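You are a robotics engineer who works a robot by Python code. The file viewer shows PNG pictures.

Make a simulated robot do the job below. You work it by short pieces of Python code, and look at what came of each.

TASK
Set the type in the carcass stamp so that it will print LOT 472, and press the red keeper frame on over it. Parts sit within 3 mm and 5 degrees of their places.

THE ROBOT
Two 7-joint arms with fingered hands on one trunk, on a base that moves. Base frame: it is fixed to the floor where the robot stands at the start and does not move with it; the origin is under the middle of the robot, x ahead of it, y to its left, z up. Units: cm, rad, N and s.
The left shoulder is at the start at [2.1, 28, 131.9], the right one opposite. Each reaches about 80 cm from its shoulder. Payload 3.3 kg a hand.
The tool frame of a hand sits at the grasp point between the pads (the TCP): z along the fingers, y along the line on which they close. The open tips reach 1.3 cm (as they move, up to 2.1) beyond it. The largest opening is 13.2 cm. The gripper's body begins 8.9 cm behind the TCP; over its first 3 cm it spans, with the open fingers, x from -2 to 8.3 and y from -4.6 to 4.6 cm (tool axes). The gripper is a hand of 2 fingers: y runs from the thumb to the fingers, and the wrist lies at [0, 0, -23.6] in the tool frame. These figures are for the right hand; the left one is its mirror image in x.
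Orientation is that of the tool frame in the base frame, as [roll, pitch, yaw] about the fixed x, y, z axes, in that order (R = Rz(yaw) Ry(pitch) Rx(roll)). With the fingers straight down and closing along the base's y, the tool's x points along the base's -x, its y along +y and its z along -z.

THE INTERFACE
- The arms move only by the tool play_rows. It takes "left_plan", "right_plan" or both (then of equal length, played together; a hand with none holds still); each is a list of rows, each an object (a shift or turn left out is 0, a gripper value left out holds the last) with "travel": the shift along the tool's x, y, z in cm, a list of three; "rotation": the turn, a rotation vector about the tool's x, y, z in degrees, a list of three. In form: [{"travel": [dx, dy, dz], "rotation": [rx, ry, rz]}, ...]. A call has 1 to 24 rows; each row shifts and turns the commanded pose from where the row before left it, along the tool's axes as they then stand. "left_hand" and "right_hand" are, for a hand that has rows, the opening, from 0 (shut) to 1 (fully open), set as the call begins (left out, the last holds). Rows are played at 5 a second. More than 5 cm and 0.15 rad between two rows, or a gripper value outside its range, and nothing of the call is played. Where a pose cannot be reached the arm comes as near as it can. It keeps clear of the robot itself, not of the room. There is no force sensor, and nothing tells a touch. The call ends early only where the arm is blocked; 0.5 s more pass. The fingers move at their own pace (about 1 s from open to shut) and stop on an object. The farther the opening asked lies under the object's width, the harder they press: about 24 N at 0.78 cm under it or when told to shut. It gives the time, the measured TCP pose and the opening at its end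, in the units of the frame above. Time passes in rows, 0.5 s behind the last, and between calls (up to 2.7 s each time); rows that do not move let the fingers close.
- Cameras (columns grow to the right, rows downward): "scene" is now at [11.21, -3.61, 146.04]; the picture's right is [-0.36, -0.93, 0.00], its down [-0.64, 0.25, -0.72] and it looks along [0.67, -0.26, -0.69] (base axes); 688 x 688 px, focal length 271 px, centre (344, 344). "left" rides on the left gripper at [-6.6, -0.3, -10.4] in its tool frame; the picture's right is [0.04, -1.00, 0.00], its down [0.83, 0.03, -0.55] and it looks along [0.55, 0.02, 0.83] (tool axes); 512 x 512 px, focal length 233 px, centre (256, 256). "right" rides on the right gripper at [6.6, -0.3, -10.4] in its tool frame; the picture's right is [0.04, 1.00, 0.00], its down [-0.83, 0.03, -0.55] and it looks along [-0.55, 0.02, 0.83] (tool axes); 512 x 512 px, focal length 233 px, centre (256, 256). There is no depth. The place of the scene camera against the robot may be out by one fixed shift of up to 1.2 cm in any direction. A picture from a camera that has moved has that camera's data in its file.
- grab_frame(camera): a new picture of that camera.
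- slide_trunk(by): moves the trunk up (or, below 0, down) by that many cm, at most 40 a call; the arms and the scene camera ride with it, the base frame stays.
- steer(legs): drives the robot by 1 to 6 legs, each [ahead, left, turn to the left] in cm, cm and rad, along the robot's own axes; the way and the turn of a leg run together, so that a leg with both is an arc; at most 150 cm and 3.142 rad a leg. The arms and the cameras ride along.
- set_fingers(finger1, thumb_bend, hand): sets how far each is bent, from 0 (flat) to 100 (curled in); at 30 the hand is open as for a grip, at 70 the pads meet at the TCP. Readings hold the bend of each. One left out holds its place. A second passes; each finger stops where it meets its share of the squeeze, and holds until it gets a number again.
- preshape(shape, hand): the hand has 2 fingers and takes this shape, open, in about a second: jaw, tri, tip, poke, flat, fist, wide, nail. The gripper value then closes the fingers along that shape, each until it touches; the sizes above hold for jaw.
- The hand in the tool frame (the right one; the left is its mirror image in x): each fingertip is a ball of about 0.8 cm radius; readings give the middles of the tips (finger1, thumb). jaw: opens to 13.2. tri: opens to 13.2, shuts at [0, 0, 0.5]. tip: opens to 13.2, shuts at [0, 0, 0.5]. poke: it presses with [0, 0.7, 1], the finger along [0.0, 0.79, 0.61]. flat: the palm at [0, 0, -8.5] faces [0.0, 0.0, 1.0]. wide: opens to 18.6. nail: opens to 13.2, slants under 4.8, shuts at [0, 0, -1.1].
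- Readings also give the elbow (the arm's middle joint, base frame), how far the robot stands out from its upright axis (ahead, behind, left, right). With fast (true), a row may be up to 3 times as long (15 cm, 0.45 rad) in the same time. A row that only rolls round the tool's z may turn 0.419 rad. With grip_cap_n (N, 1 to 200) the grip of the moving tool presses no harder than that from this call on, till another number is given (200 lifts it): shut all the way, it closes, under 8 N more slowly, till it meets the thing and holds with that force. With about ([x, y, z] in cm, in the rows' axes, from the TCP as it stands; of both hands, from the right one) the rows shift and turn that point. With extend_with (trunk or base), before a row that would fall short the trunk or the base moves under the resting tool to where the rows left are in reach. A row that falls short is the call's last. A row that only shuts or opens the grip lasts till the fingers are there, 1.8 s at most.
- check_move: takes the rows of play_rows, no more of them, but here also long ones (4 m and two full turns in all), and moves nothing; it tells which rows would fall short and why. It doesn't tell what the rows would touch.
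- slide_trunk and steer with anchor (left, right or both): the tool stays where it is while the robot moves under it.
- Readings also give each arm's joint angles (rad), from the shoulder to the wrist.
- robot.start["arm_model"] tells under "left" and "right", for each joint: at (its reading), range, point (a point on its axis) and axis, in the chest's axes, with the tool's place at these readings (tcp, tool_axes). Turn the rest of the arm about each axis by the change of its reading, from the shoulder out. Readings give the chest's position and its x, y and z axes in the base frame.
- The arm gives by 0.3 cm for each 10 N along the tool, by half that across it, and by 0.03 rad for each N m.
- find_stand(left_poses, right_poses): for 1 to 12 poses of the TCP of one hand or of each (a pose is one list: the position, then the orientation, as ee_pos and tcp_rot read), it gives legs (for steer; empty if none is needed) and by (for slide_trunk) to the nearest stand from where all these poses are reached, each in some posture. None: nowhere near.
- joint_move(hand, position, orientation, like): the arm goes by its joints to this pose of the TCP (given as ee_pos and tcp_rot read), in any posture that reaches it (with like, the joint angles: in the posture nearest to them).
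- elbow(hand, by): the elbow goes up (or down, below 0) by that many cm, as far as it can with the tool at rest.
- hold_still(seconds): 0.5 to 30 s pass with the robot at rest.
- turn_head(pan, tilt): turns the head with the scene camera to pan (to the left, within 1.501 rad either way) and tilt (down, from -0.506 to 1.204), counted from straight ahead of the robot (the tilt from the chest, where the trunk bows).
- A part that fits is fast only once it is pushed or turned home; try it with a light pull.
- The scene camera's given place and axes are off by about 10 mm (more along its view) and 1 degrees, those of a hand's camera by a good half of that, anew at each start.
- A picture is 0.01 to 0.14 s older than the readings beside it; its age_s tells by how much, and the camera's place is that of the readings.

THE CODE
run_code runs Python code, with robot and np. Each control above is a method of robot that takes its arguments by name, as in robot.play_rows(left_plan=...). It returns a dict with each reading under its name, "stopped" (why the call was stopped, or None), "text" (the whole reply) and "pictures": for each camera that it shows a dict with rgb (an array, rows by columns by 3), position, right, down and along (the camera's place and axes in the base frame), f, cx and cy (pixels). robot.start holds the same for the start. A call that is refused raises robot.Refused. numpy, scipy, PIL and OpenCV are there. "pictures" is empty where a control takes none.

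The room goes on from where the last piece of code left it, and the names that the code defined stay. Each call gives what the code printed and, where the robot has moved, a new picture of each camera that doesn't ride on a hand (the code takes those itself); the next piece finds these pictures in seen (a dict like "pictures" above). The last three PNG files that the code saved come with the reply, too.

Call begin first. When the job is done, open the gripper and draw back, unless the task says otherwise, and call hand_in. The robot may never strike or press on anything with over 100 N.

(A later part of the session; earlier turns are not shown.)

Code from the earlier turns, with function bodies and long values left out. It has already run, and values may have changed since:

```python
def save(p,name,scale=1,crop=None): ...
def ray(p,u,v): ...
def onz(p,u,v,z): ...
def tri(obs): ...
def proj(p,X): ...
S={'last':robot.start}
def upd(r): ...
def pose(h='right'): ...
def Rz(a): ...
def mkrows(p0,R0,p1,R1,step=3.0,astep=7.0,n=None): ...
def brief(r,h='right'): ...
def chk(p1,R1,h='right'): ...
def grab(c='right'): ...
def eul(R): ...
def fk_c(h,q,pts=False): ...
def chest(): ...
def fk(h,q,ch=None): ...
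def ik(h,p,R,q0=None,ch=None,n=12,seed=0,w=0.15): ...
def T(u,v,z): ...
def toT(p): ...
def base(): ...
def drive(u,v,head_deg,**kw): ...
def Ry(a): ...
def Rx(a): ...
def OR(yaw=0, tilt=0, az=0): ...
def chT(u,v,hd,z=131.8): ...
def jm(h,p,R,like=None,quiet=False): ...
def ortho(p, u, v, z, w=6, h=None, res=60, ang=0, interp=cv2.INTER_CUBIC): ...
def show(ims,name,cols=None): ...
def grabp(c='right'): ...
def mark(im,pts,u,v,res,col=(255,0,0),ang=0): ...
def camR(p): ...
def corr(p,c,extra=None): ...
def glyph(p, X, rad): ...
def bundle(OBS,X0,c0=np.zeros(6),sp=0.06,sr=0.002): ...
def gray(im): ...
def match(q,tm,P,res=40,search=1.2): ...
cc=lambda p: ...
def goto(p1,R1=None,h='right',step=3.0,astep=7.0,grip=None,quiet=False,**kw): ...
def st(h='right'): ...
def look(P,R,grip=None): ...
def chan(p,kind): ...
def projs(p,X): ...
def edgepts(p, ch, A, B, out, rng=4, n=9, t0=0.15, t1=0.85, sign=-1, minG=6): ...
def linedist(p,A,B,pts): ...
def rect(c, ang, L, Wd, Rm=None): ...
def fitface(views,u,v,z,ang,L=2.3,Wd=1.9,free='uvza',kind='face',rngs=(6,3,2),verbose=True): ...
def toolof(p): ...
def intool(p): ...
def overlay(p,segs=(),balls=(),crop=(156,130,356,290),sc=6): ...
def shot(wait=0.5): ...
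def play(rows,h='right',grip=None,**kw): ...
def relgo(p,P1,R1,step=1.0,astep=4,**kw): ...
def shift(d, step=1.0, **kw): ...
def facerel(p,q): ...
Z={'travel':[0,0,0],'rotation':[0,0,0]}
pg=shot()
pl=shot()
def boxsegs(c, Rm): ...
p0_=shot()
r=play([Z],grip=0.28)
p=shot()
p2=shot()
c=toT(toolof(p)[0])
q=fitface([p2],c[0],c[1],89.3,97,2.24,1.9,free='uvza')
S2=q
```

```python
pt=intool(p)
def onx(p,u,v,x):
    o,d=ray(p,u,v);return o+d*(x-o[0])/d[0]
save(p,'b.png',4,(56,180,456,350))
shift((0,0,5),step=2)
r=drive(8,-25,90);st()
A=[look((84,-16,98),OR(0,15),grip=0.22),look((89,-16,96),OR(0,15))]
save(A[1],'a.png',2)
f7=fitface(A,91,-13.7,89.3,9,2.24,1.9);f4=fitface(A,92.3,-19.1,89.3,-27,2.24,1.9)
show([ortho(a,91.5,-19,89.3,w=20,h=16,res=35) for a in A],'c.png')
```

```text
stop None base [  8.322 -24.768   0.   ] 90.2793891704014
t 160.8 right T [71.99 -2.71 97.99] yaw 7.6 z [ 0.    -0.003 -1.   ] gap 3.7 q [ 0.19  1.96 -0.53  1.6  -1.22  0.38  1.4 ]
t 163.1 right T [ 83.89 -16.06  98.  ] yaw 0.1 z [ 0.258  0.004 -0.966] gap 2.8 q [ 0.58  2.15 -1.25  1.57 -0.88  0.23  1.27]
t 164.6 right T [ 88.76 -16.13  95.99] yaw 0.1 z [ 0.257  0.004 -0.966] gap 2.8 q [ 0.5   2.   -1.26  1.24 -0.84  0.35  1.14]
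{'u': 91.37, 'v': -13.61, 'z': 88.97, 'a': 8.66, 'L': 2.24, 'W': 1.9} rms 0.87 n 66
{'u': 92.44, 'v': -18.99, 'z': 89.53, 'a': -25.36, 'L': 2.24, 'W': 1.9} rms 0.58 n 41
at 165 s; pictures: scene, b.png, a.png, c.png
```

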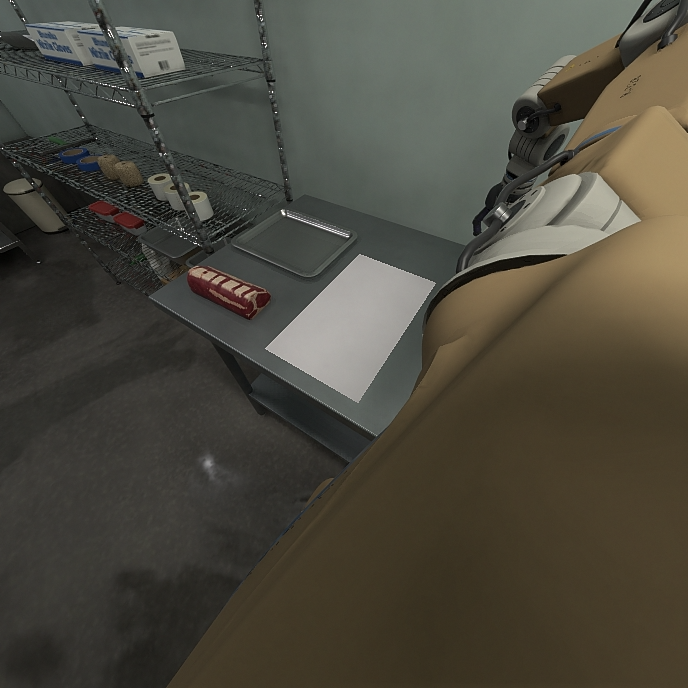

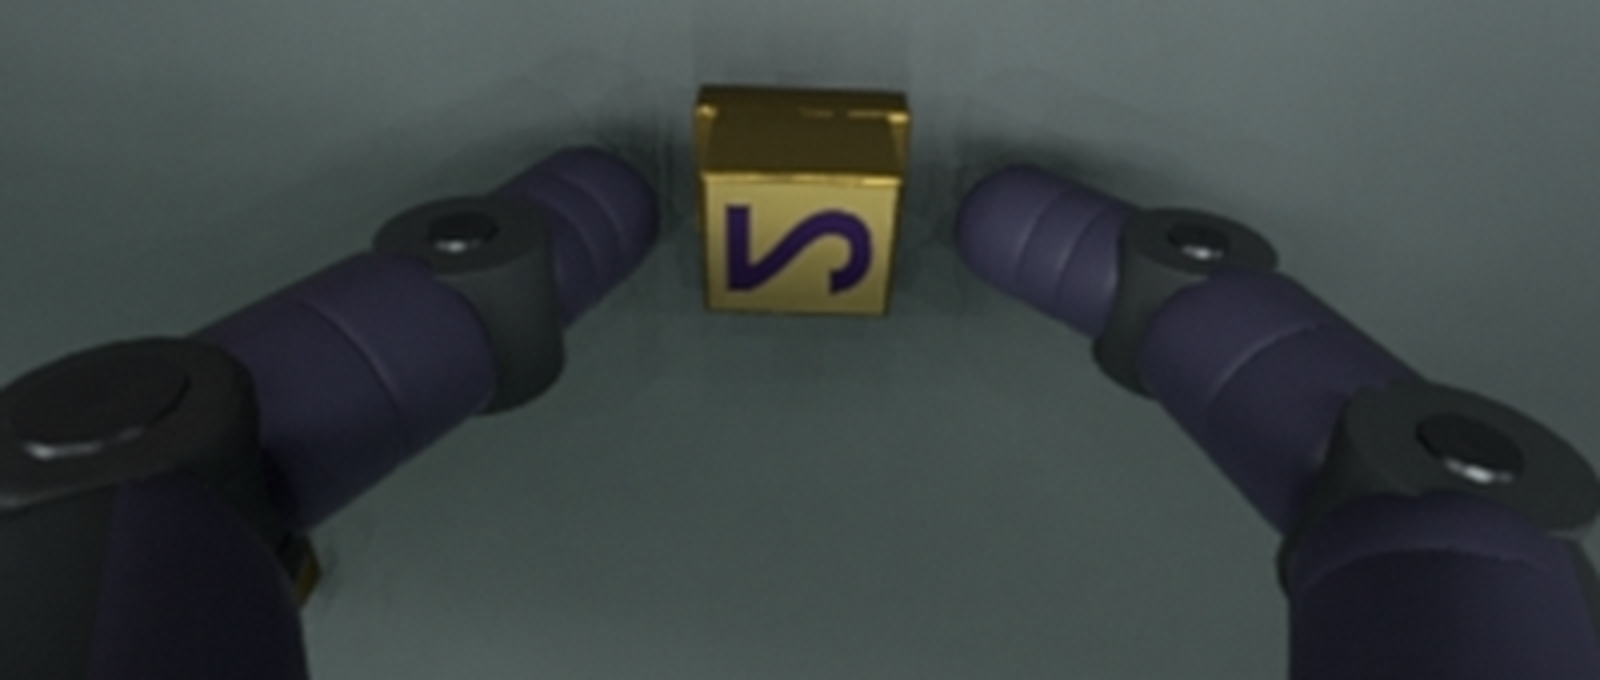

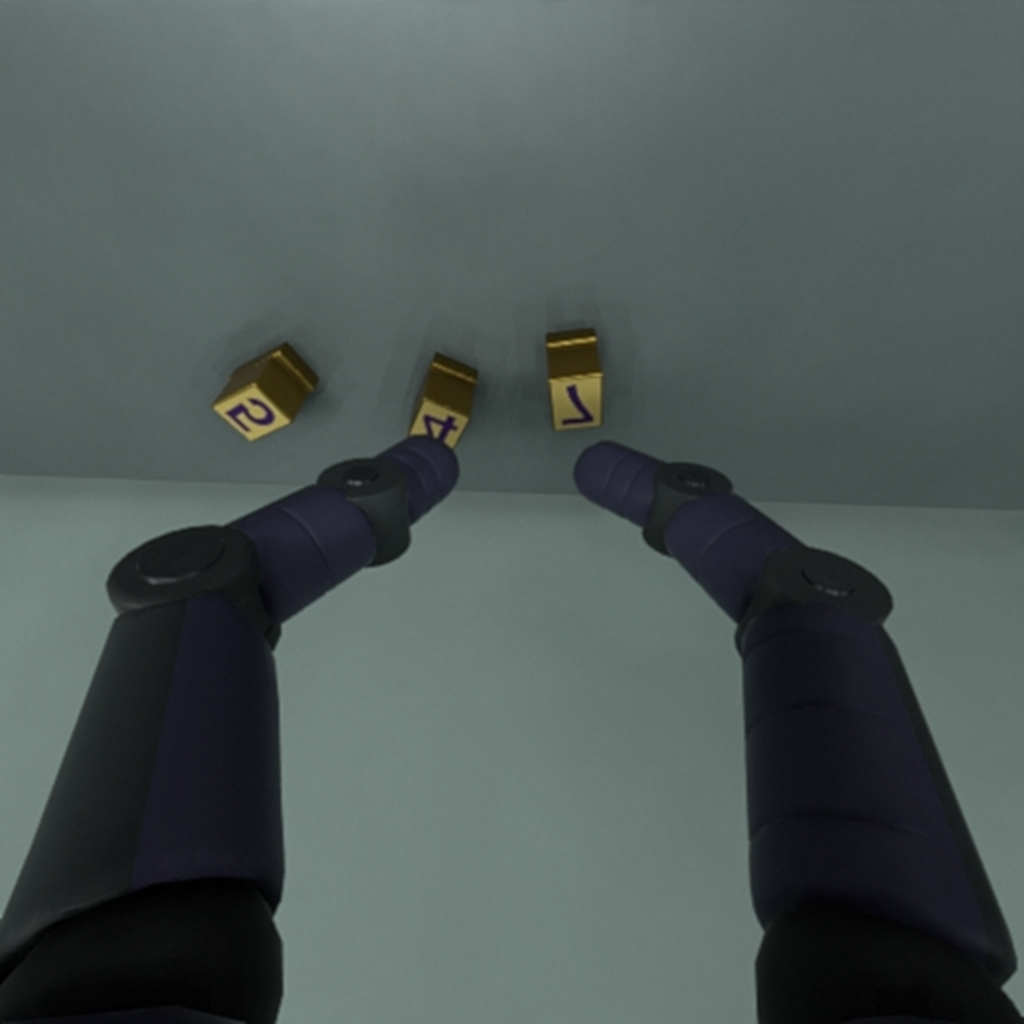

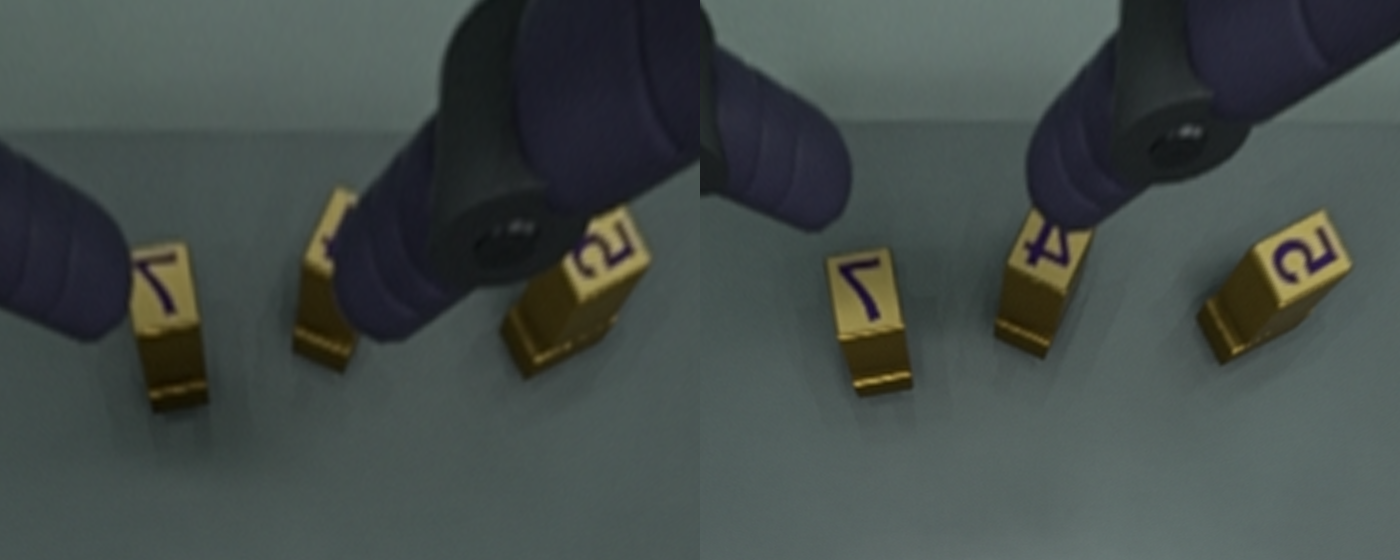

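```python
print('wall',toT(onz(A[1],256,246.5,86.5)))
print('joint',onx(pt,56+462/4,180+238/4,1.0),onx(pt,56+1198/4,180+243/4,1.0),onx(pt,56+100/4,180+400/4,1.3),onx(pt,56+1472/4,180+447/4,1.3))
def gpose(q,R,depth=0.7): return T(q['u'],q['v'],q['z']-depth)-0.47*R[:,2]
f7=fitface([A[1]],91.37,-13.6,89.3,8.7,2.24,1.9,free='uva')
R=OR(f7['a'],12,f7['a'])
goto(gpose(f7,R)+[0,0,4.5],R);p=shot()
f7=fitface([p],f7['u'],f7['v'],89.3,f7['a'],2.24,1.9,free='uvza');facerel(p,f7)
f4=fitface([A[1]],92.4,-19,89.3,-26,2.24,1.9,free='uva')
R=OR(f7['a'],12,f7['a'])
relgo(p,gpose(f7,R)+[0,0,2.0],R);p=shot()
f7=fitface([p],f7['u'],f7['v'],f7['z'],f7['a'],2.24,1.9,free='uvza');facerel(p,f7)
show([overlay(p,[(a,b) for a,b,_ in rect(T(f7['u'],f7['v'],f7['z']),f7['a'],2.24,1.9)],crop=(126,130,356,300),sc=5)],'a.png')
```

```text
wall [ 98.966 -15.897  86.5  ]
joint [ 1.    -3.354 -2.128] [ 1.     3.936 -1.72 ] [ 1.3   -4.872 -5.039] [ 1.3    4.586 -5.078]
{'u': 91.11, 'v': -13.68, 'z': 89.3, 'a': 10.21, 'L': 2.24, 'W': 1.9} rms 0.69 n 36
t 166.1 right T [ 91.03 -13.6   93.54] yaw 9.9 z [ 0.205  0.032 -0.978] gap 2.8 q [ 0.2   1.81 -1.02  0.88 -0.84  0.53  0.87]
{'u': 91.32, 'v': -13.81, 'z': 89.33, 'a': 10.23, 'L': 2.24, 'W': 1.9} rms 0.72 n 36
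face in tool [ 0.79 -0.12  4.1 ] up dir in tool [-0.978  0.005  0.208] tool [ 91.22 -13.69  93.51]
{'u': 92.59, 'v': -19.05, 'z': 89.3, 'a': -25.43, 'L': 2.24, 'W': 1.9} rms 0.43 n 25
{'u': 91.13, 'v': -13.73, 'z': 89.26, 'a': 9.96, 'L': 2.24, 'W': 1.9} rms 0.81 n 36
face in tool [0.29 0.14 1.92] up dir in tool [-0.978  0.     0.207] tool [ 91.04 -13.88  91.2 ]
at 169 s; pictures: scene, a.png
```

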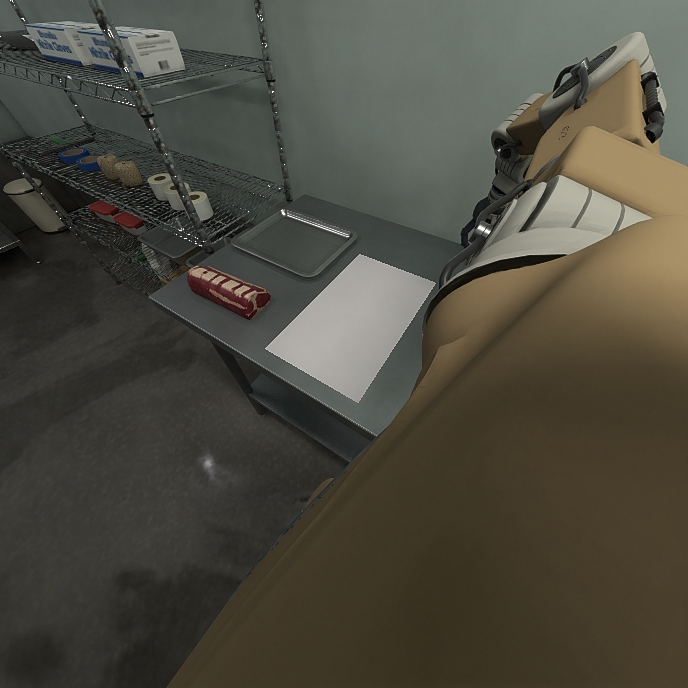

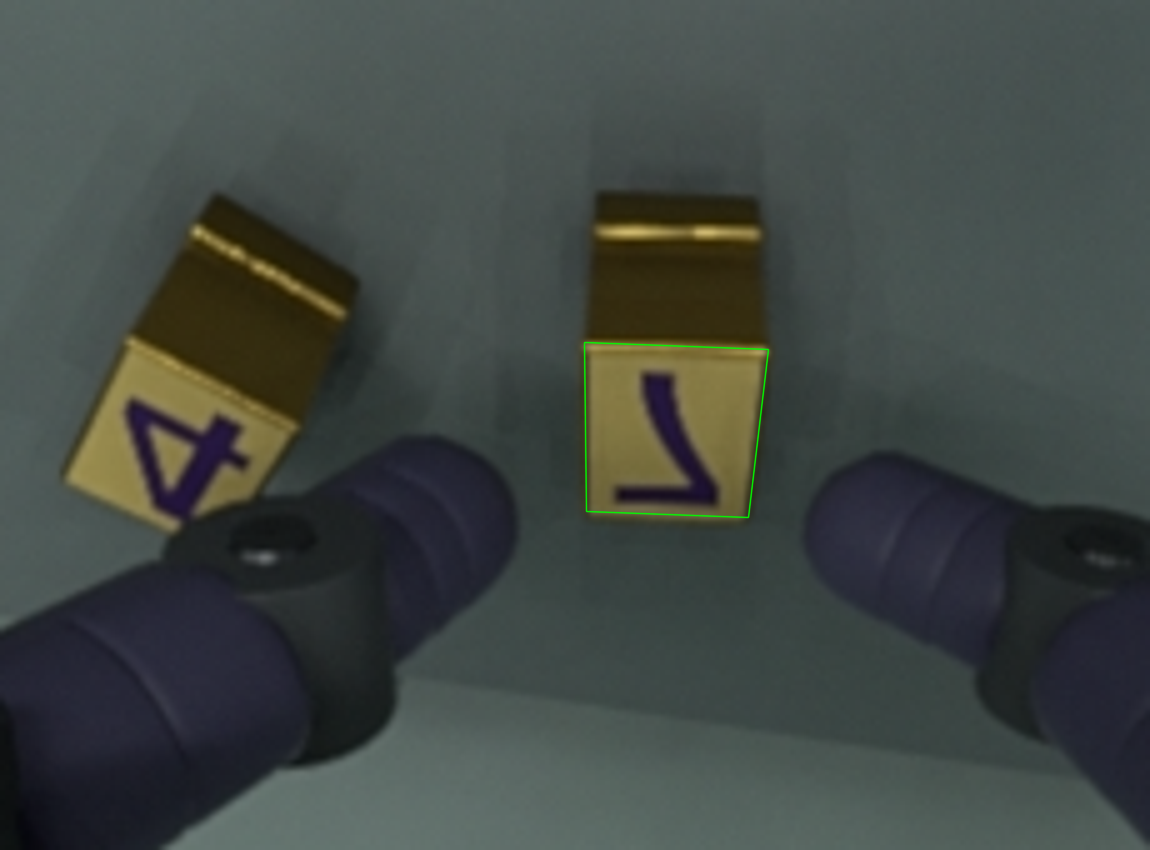

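```python
R=OR(f7['a'],12,f7['a'])
relgo(p,gpose(f7,R,0.8),R,step=0.6);p=shot()
f7=fitface([p],f7['u'],f7['v'],f7['z'],f7['a'],2.28,1.87,free='uvza');c=facerel(p,f7)
assert abs(c[1])<0.25 and abs(c[0])<0.35
r=play([Z],grip=0,grip_cap_n=6);r=play([Z,Z],grip=0,grip_cap_n=12);print(r['right_finger_gap'],r['right_fingertips'])
pg=shot()
shift((0,0,1.5),step=0.5);shift((0,0,3.5),step=1.2);pl=shot();print(S['last']['right_finger_gap'])
show([overlay(x,crop=(126,130,346,300),sc=2) for x in (p,pg,pl)],'a.png')
```

```text
{'u': 91.4, 'v': -13.73, 'z': 89.32, 'a': 10.21, 'L': 2.28, 'W': 1.87} rms 0.52 n 36
face in tool [-0.13 -0.03 -0.17] up dir in tool [-0.978  0.004  0.209] tool [ 91.31 -13.72  89.12]
1.57 [[-0.02, 1.48, 0.47], [-0.01, -1.56, 0.41]]
1.57
at 175 s; pictures: scene, a.png
```

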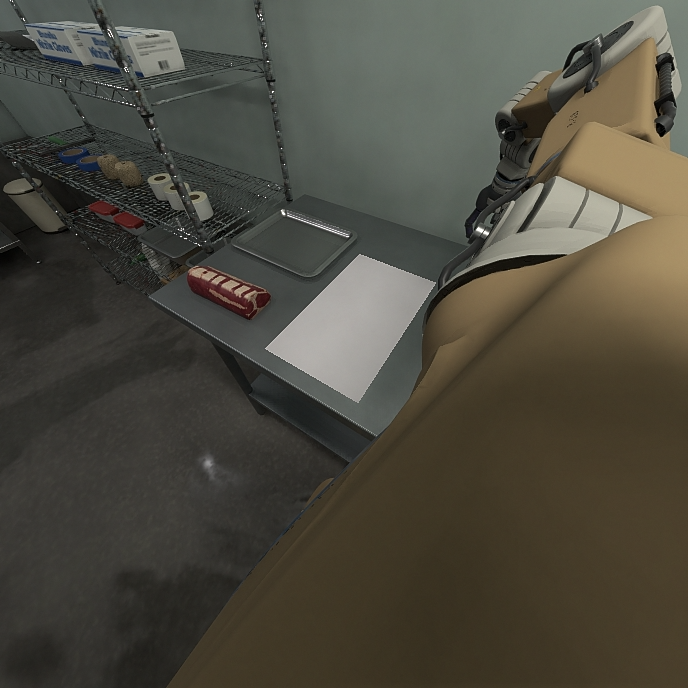

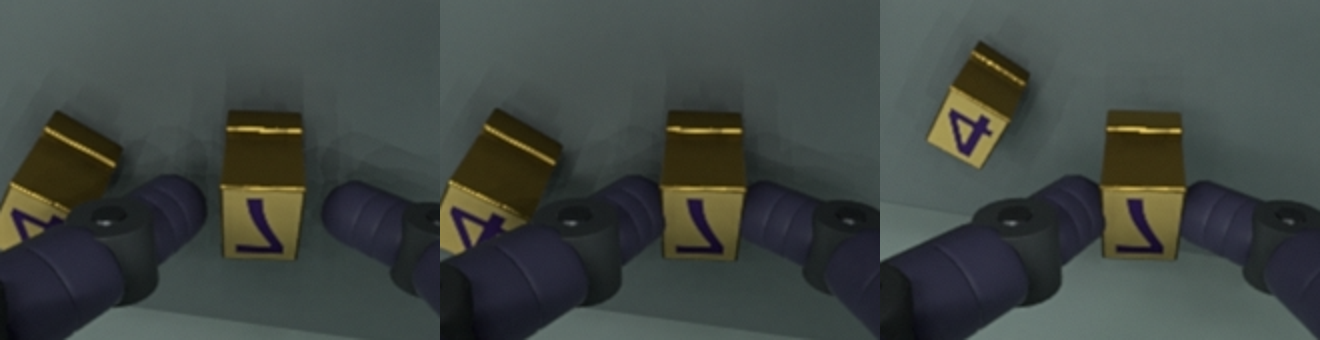

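```python
zg=toolof(pg)[0][2];print(zg)
def carry_to(P,R):
    p=shot();relgo(p,T(*P),R,step=2,astep=4)
chk(T(72,-2,94),OR(55,12,55))
carry_to((72,-2,94),OR(55,12,55));st()
b,a=base();b=toT(b)
r=drive(b[0]-17,b[1]-18,90);st()
p=shot();c=toT(toolof(p)[0]);print(c)
relgo(p,T(c[0],c[1],zg+0.6),OR(55,12,55));p=shot();c=toT(toolof(p)[0]);print(c)
save(p,'a.png',2)
```

```text
89.065988883281
every row is in reach
right fingertips at the last pose, as now bent (base frame): [[68.9, 16.3, 93.6], [71.8, 15.2, 93.7]]
t 178.8 right T [71.87 -2.17 94.29] yaw 55.4 z [ 0.117  0.174 -0.978] gap 1.56 q [ 0.4   2.03 -0.94  1.86 -0.79  0.13  0.72]
stop None base [ -8.872 -41.952   0.   ] 89.99291027283599
t 181.3 right T [ 55.17 -19.75  94.25] yaw 55.1 z [ 0.116  0.174 -0.978] gap 1.56 q [ 0.39  2.03 -0.93  1.86 -0.8   0.13  0.72]
[ 55.271 -19.814  94.435]
[ 55.071 -19.713  89.681]
at 184 s; pictures: scene, a.png
```

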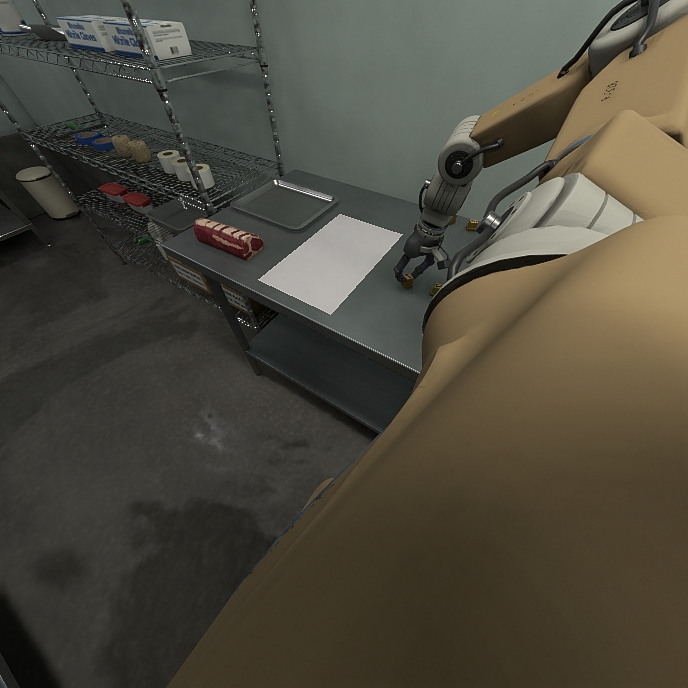

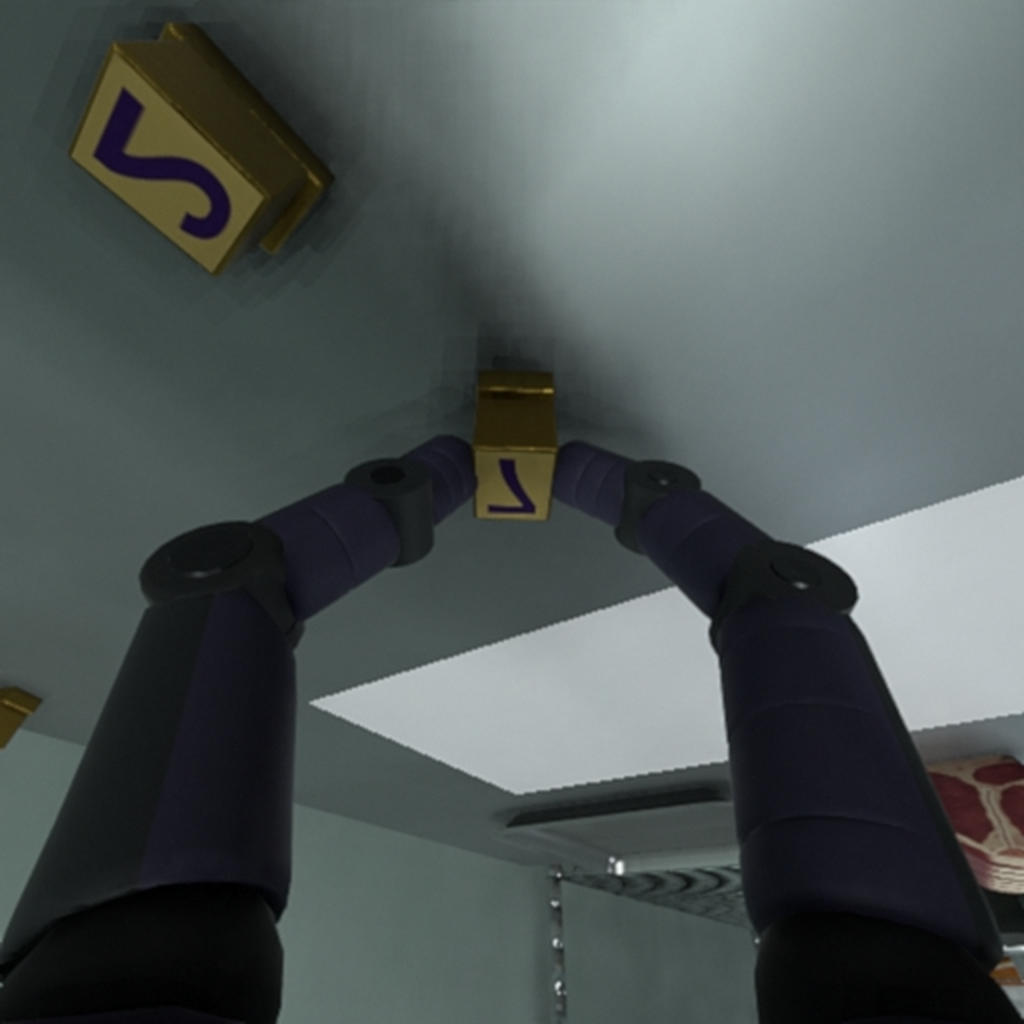

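```python
q2=fitface([p],S2['u'],S2['v'],89.3,S2['a'],2.28,1.87,free='uvza',rngs=(12,5,2))
q7=fitface([p],c[0]+.1,c[1]+.1,c[2]+.2,55,2.28,1.87,free='uvza')
dz=q7['z']-q2['z'];print(dz)
dz=float(np.clip(dz,0.4,0.8))
shift((0,0,-dz-0.03),step=0.25);p0_=shot()
r=play([Z],grip=0.25);p=shot()
shift((0,0,4));p2=shot()
S7=fitface([p2],q7['u'],q7['v'],89.3,55,2.28,1.87,free='uvza')
show([overlay(x,crop=(176,130,336,290),sc=3) for x in (p0_,p,p2)],'a.png')
```

```text
{'u': 56.63, 'v': -27.76, 'z': 89.07, 'a': 96.93, 'L': 2.28, 'W': 1.87} rms 0.10 n 36
{'u': 55.14, 'v': -19.66, 'z': 89.88, 'a': 55.21, 'L': 2.28, 'W': 1.87} rms 0.63 n 36
0.813651419291574
{'u': 55.39, 'v': -19.41, 'z': 88.97, 'a': 55.24, 'L': 2.28, 'W': 1.87} rms 0.08 n 34
at 189 s; pictures: scene, a.png
```

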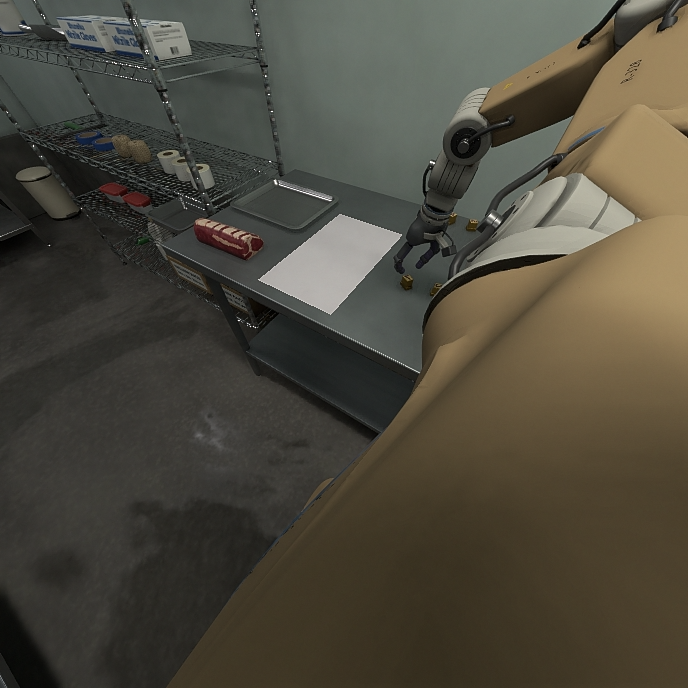

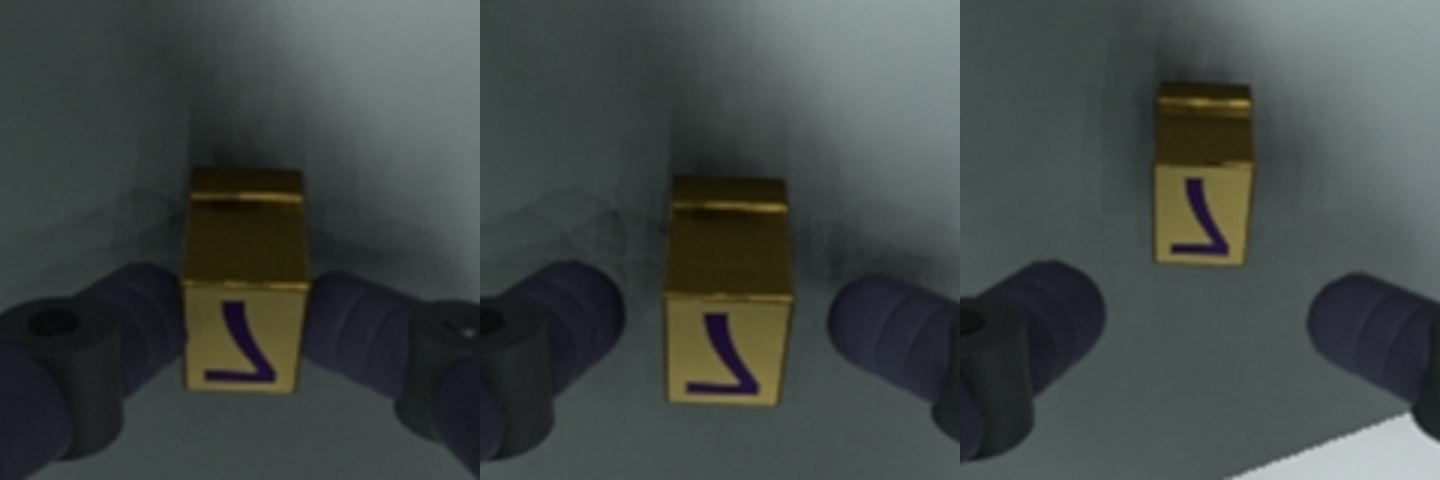

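```python
shift((0,0,4),step=2)
r=drive(8,-24,90);st()
goto(T(82,-13,98),OR(0,14),grip=0.23)
R=OR(f4['a'],14,f4['a'])
chk(gpose(f4,R),R)
goto(gpose(f4,R)+[0,0,5],R);p=shot()
f4=fitface([p],f4['u'],f4['v'],89.3,f4['a'],2.28,1.87,free='uvza');facerel(p,f4)
R=OR(f4['a'],14,f4['a'])
relgo(p,gpose(f4,R)+[0,0,2.0],R);p=shot()
f4=fitface([p],f4['u'],f4['v'],f4['z'],f4['a'],2.28,1.87,free='uvza');facerel(p,f4)
show([overlay(p,[(a,b) for a,b,_ in rect(T(f4['u'],f4['v'],f4['z']),f4['a'],2.28,1.87)],crop=(76,130,356,330),sc=4)],'a.png')
```

```text
stop None base [  8.254 -23.945   0.   ] 89.9356144933229
t 191.9 right T [72.01 -1.65 96.76] yaw 55.1 z [ 0.116  0.174 -0.978] gap 3.41 q [ 0.41  2.08 -0.89  1.88 -0.84  0.18  0.74]
t 194.6 right T [ 82.08 -13.11  97.77] yaw -0.1 z [ 0.244 -0.004 -0.97 ] gap 3.06 q [ 0.53  2.13 -1.15  1.64 -0.93  0.21  1.35]
every row is in reach
right fingertips at the last pose, as now bent (base frame): [[94.8, 7.0, 88.7], [93.9, 2.4, 88.7]]
t 196.2 right T [ 92.44 -19.    94.19] yaw -25.4 z [ 0.215 -0.098 -0.972] gap 3.06 q [ 0.17  1.77 -1.02  0.73 -0.98  0.53  1.31]
{'u': 92.67, 'v': -18.89, 'z': 89.27, 'a': -24.95, 'L': 2.28, 'W': 1.87} rms 0.41 n 36
face in tool [1.03 0.12 4.78] up dir in tool [-0.971  0.009  0.239] tool [ 92.48 -18.95  94.16]
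{'u': 92.85, 'v': -19.01, 'z': 89.26, 'a': -24.36, 'L': 2.28, 'W': 1.87} rms 0.51 n 36
face in tool [ 0.14 -0.23  1.96] up dir in tool [-0.971  0.012  0.239] tool [ 92.64 -18.66  91.19]
at 199 s; pictures: scene, a.png
```

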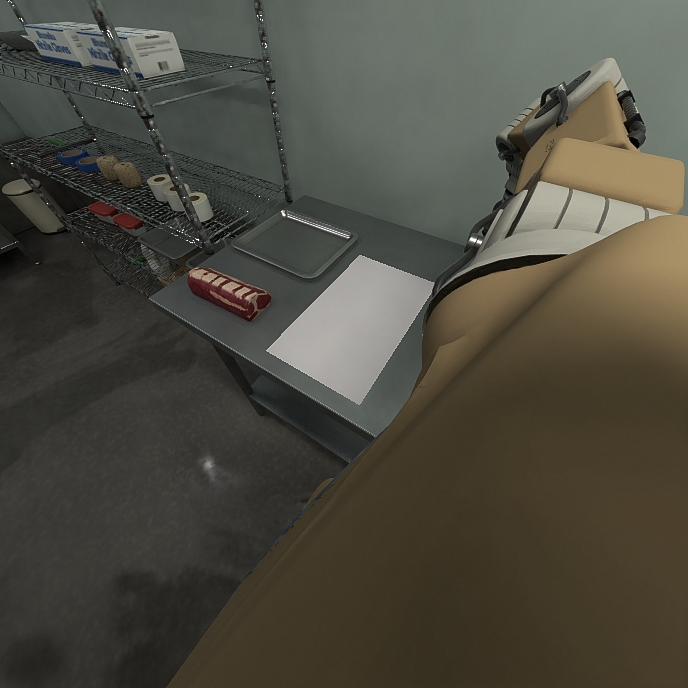

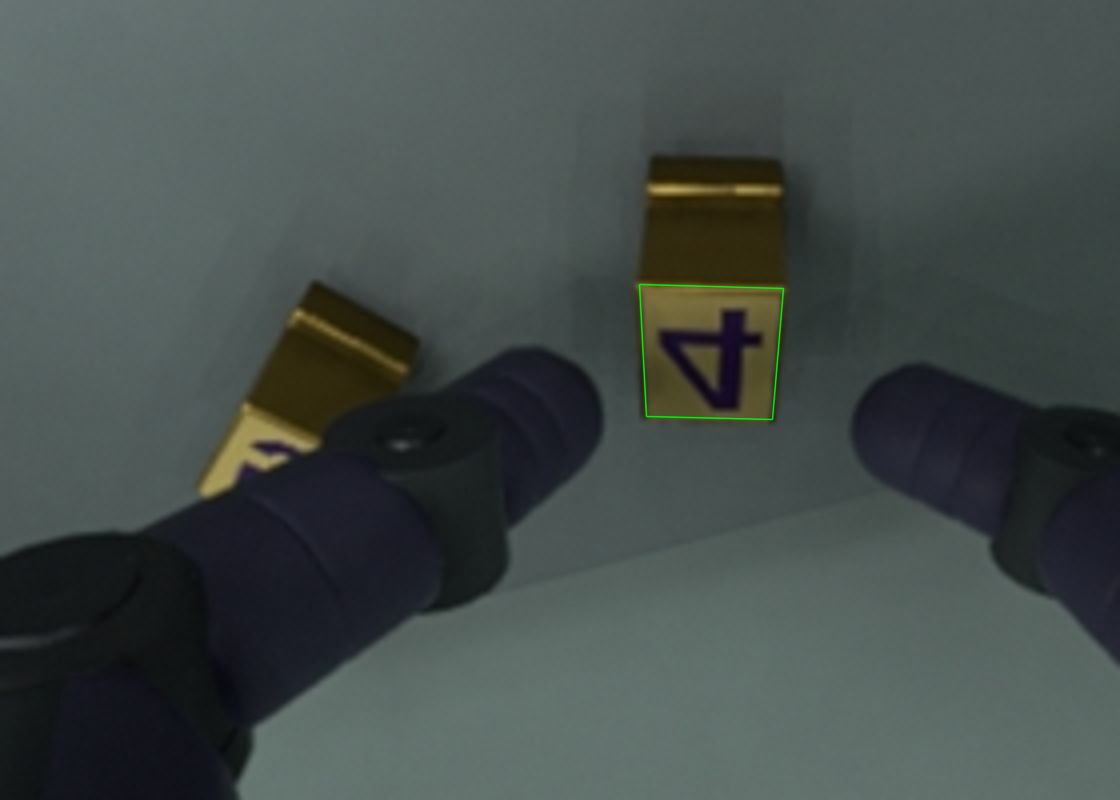

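```python
R=OR(f4['a'],14,f4['a'])
relgo(p,gpose(f4,R,0.8),R,step=0.6);p=shot()
f4=fitface([p],f4['u'],f4['v'],f4['z'],f4['a'],2.28,1.87,free='uvza');c=facerel(p,f4)
assert abs(c[1])<0.25 and abs(c[0])<0.35
r=play([Z],grip=0,grip_cap_n=6);r=play([Z,Z],grip=0,grip_cap_n=12);print(r['right_finger_gap'],r['right_fingertips'])
pg=shot()
shift((0,0,1.5),step=0.5);shift((-1,0,3.5),step=1.2);pl=shot();print(S['last']['right_finger_gap'])
show([overlay(x,crop=(106,130,346,300),sc=2) for x in (p,pg,pl)],'a.png')
```

```text
{'u': 93.15, 'v': -19.25, 'z': 89.09, 'a': -25.1, 'L': 2.28, 'W': 1.87} rms 0.12 n 36
face in tool [-0.45  0.09  0.  ] up dir in tool [-0.968 -0.018  0.249] tool [ 92.71 -19.15  88.98]
Traceback (most recent call last):
  File "code50", line 4, in <module>
    assert abs(c[1])<0.25 and abs(c[0])<0.35
           ^^^^^^^^^^^^^^^^^^^^^^^^^^^^^^^^^
AssertionError
at 201 s; pictures: scene
```

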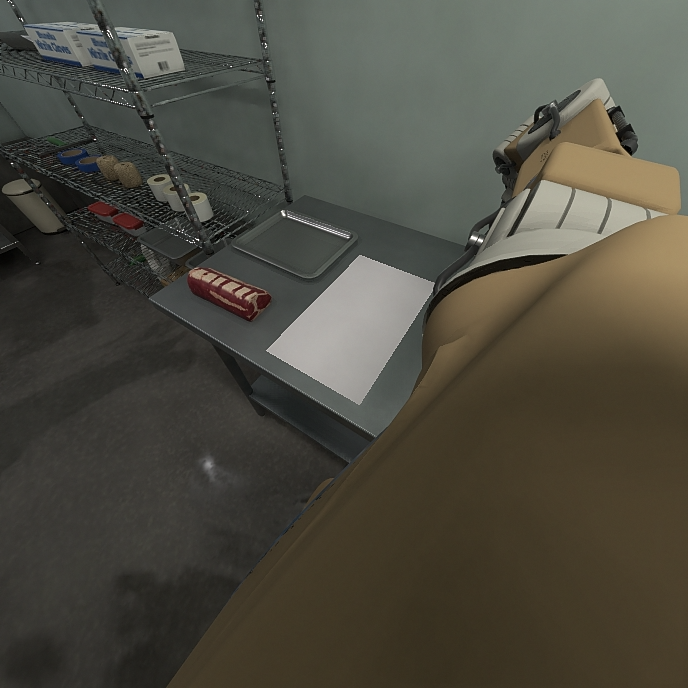

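```python
relgo(p,gpose(f4,R,0.75),R,step=0.6);p=shot()
f4=fitface([p],f4['u'],f4['v'],f4['z'],f4['a'],2.28,1.87,free='uvza');c=facerel(p,f4)
assert abs(c[1])<0.25 and abs(c[0]+0.19)<0.25
r=play([Z],grip=0,grip_cap_n=6);r=play([Z,Z],grip=0,grip_cap_n=12);print(r['right_finger_gap'],r['right_fingertips'])
pg=shot()
shift((0,0,1.5),step=0.5);shift((-1,0,3.5),step=1.2);pl=shot();print(S['last']['right_finger_gap'])
show([overlay(x,crop=(106,130,346,300),sc=2) for x in (p,pg,pl)],'a.png')
```

```text
{'u': 92.87, 'v': -18.97, 'z': 89.02, 'a': -23.92, 'L': 2.28, 'W': 1.87} rms 0.61 n 36
face in tool [ 0.01 -0.02 -0.53] up dir in tool [-0.971  0.001  0.241] tool [ 93.   -19.01  88.51]
1.61 [[0.0, 1.52, 0.53], [-0.05, -1.5, 0.34]]
1.57
at 207 s; pictures: scene, a.png
```

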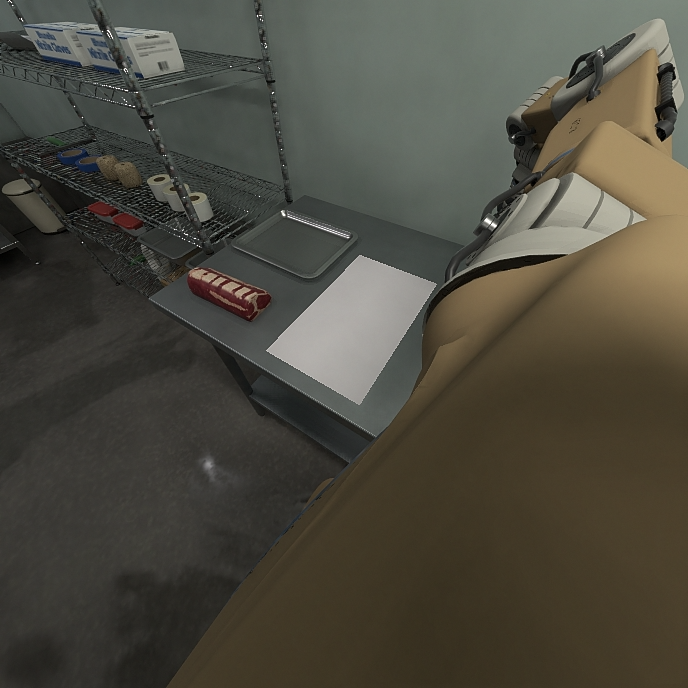

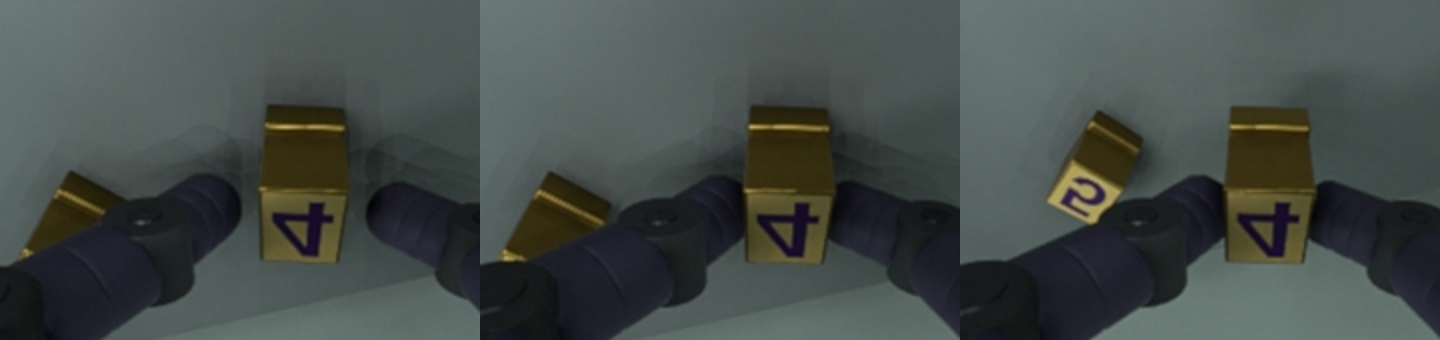

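```python
carry_to((82,-11,95),OR(5,14,5))
carry_to((70,0,95),OR(55,14,55));st()
b,a=base();b=toT(b)
r=drive(b[0]-22,b[1]-14.5,90);st()
p=shot();c=toT(toolof(p)[0]);print(c)
relgo(p,T(c[0],c[1],89.6),OR(55,14,55));p=shot();c=toT(toolof(p)[0]);print(c)
save(p,'a.png',2)
q2=fitface([p],S7['u'],S7['v'],89.1,S7['a'],2.28,1.87,free='uvza',rngs=(12,5,2))
q4=fitface([p],c[0],c[1],c[2]+.45,55,2.28,1.87,free='uvza')
```

```text
t 213.3 right T [69.97  0.1  95.05] yaw 55.1 z [ 0.138  0.203 -0.969] gap 1.58 q [ 0.52  1.98 -0.91  1.95 -0.93  0.03  0.79]
stop None base [-13.622 -38.296   0.   ] 90.05020605234907
t 215.6 right T [ 48.41 -14.74  95.04] yaw 55.1 z [ 0.14   0.204 -0.969] gap 1.58 q [ 0.52  1.99 -0.91  1.95 -0.92  0.03  0.78]
[ 48.485 -14.713  95.031]
[ 48.499 -14.511  89.645]
{'u': 55.59, 'v': -19.54, 'z': 89.04, 'a': 54.71, 'L': 2.28, 'W': 1.87} rms 0.09 n 36
{'u': 48.39, 'v': -14.5, 'z': 90.17, 'a': 54.52, 'L': 2.28, 'W': 1.87} rms 0.14 n 33
at 218 s; pictures: scene, a.png
```

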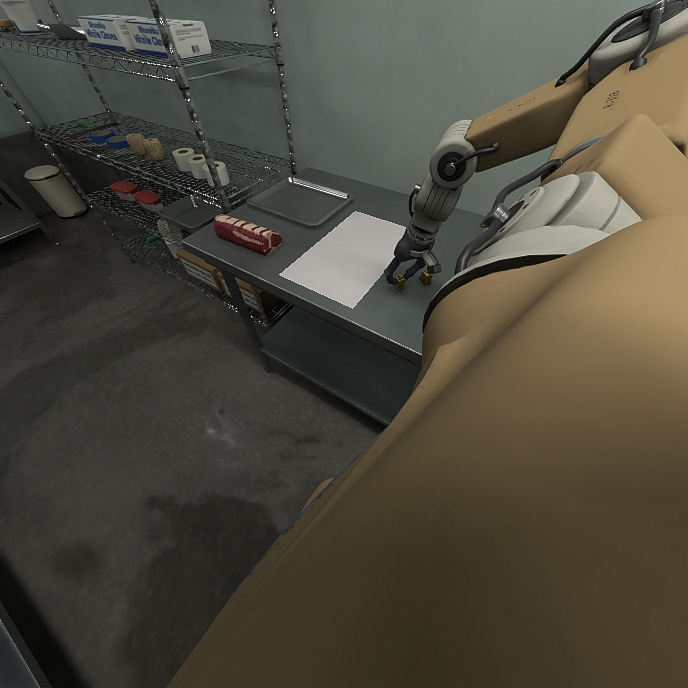

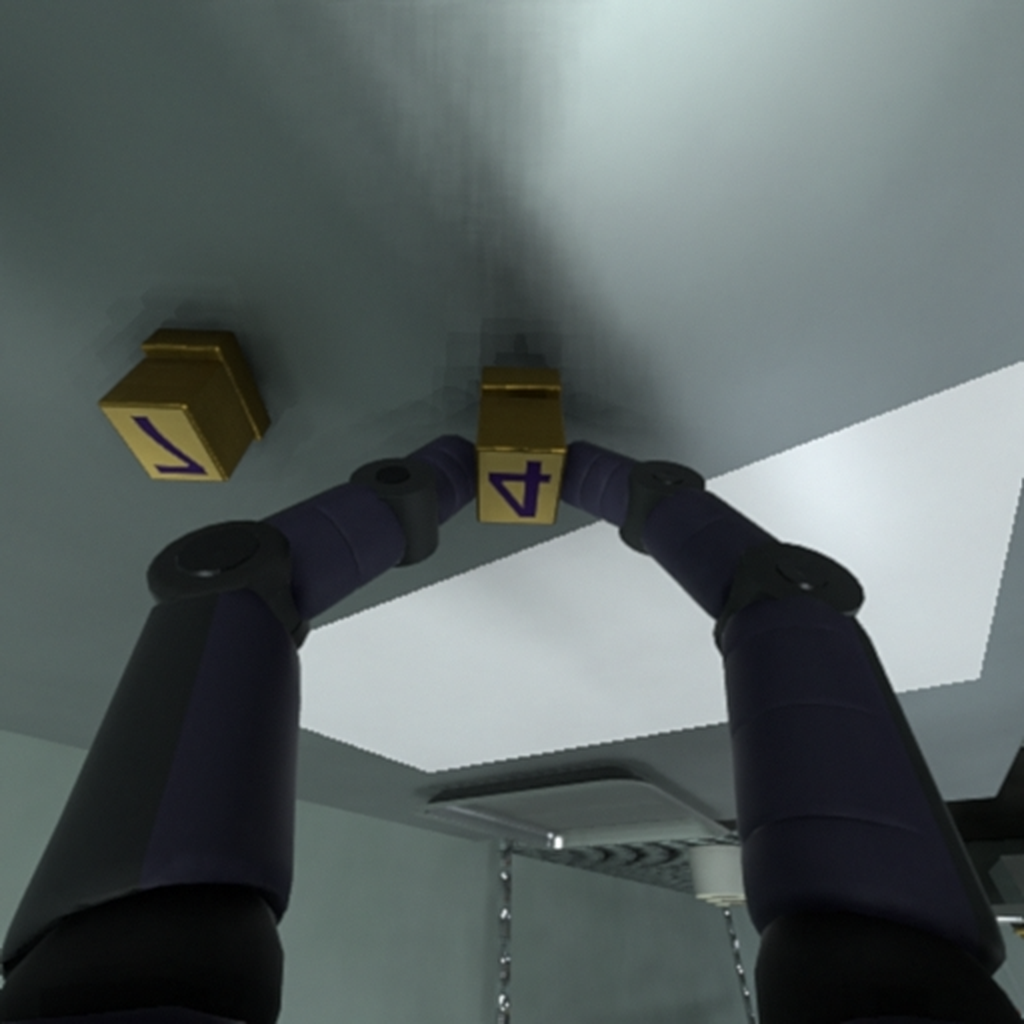

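```python
shift((0,0,-1.02),step=0.26);p0_=shot()
r=play([Z],grip=0.25);p=shot()
shift((0,0,4));p2=shot()
S4=fitface([p2],q4['u'],q4['v'],89.1,55,2.28,1.87,free='uvza')
show([overlay(x,crop=(176,130,336,290),sc=3) for x in (p0_,p,p2)],'a.png')
shift((0,0,10),step=2.5)
r=upd(robot.slide_trunk(by=6));st()
chk(T(50,0,115),OR(70,35,70))
```

```text
{'u': 48.43, 'v': -14.49, 'z': 88.94, 'a': 54.01, 'L': 2.28, 'W': 1.87} rms 0.50 n 35
t 225.8 right T [ 48.5  -14.45 108.52] yaw 55.1 z [ 0.141  0.202 -0.969] gap 3.32 q [ 0.55  2.07 -0.69  1.94 -1.14  0.19  0.78]
every row is in reach
right fingertips at the last pose, as now bent (base frame): [[45.9, 12.9, 114.6], [50.9, 12.4, 114.6]]
at 226 s; pictures: scene, a.png
```

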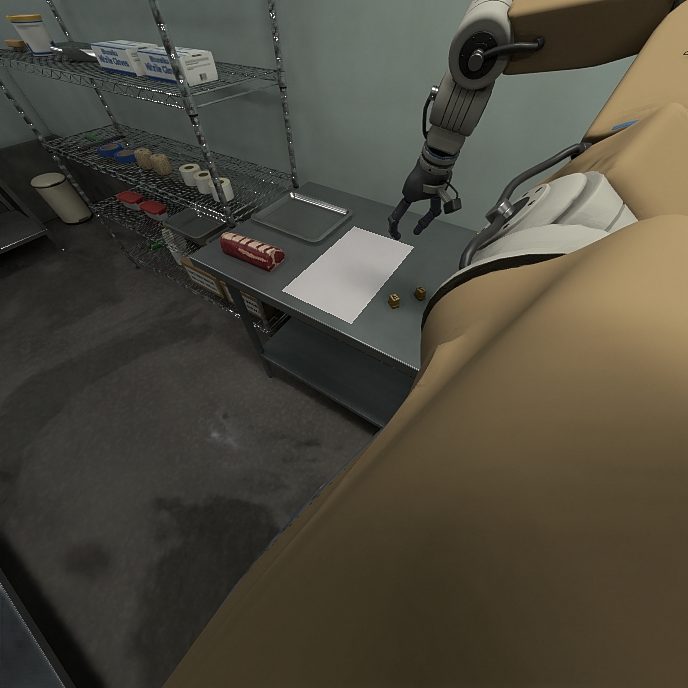

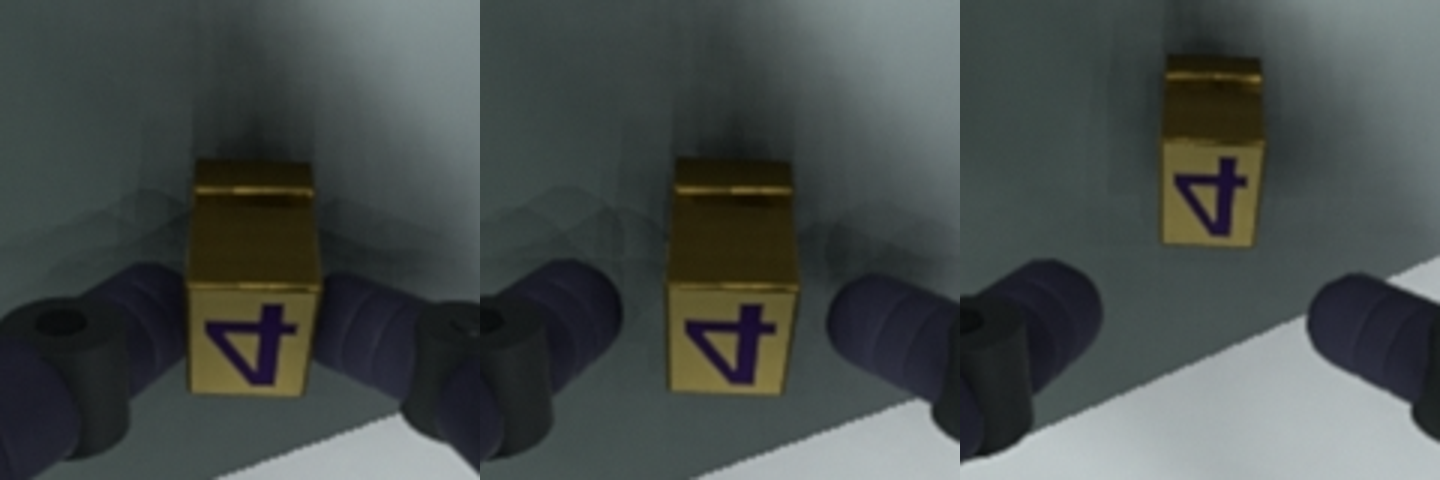

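```python
goto(T(58.7,6.7,115),OR(40,55,40))
P,R=pose();r=jm('right',P,R,[2.23,1.45,-2.16,1.58,-1.01,-0.7,0.78]);st()
goto(T(28.7,15.7,116),OR(70,35,70))
goto(T(12,6,112),OR(90,5,90))
r=drive(-8,-30,90)
r=drive(-8,-30,0);st()
r=upd(robot.turn_head(pan=-0.5,tilt=0.95));print(r['chest position'],r['stands out'])
```

```text
t 228.7 right T [ 58.63   6.56 114.99] yaw 39.8 z [ 0.626  0.522 -0.579] gap 3.32 q [-0.4   1.94  0.19  1.59 -0.83 -0.5   1.  ]
t 233.0 stop None right [55.18, 20.89, 114.9] [3.133, 0.954, -2.205] gap 3.32 q [2.056, 1.447, -1.955, 1.553, -1.019, -0.696, 0.754]
t 233.0 right T [ 58.64   6.51 114.9 ] yaw 39.7 z [ 0.626  0.523 -0.578] gap 3.32 q [ 2.06  1.45 -1.96  1.55 -1.02 -0.7   0.75]
t 236.3 right T [ 28.71  15.63 116.  ] yaw 70.2 z [ 0.194  0.537 -0.821] gap 3.32 q [ 2.13  0.83 -1.96  1.59 -1.31 -0.17  1.06]
t 238.3 right T [ 11.94   5.99 112.19] yaw 90.0 z [ 0.002  0.088 -0.996] gap 3.32 q [ 2.2   0.45 -2.09  1.6  -1.29  0.46  1.09]
stop None base [ -8.153 -30.748   0.   ] 89.99291027283599
stop None base [ -8.094 -29.876   0.   ] -1.9095200661480547
t 244.7 right T [ 35.89 -56.72 111.99] yaw -2.0 z [ 0.087 -0.003 -0.996] gap 3.32 q [ 2.2   0.45 -2.09  1.59 -1.29  0.46  1.09]
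[0.11, -30.58, 129.63] [47.9, 30.3, 53.1, 45.9]
at 246 s; pictures: scene
```

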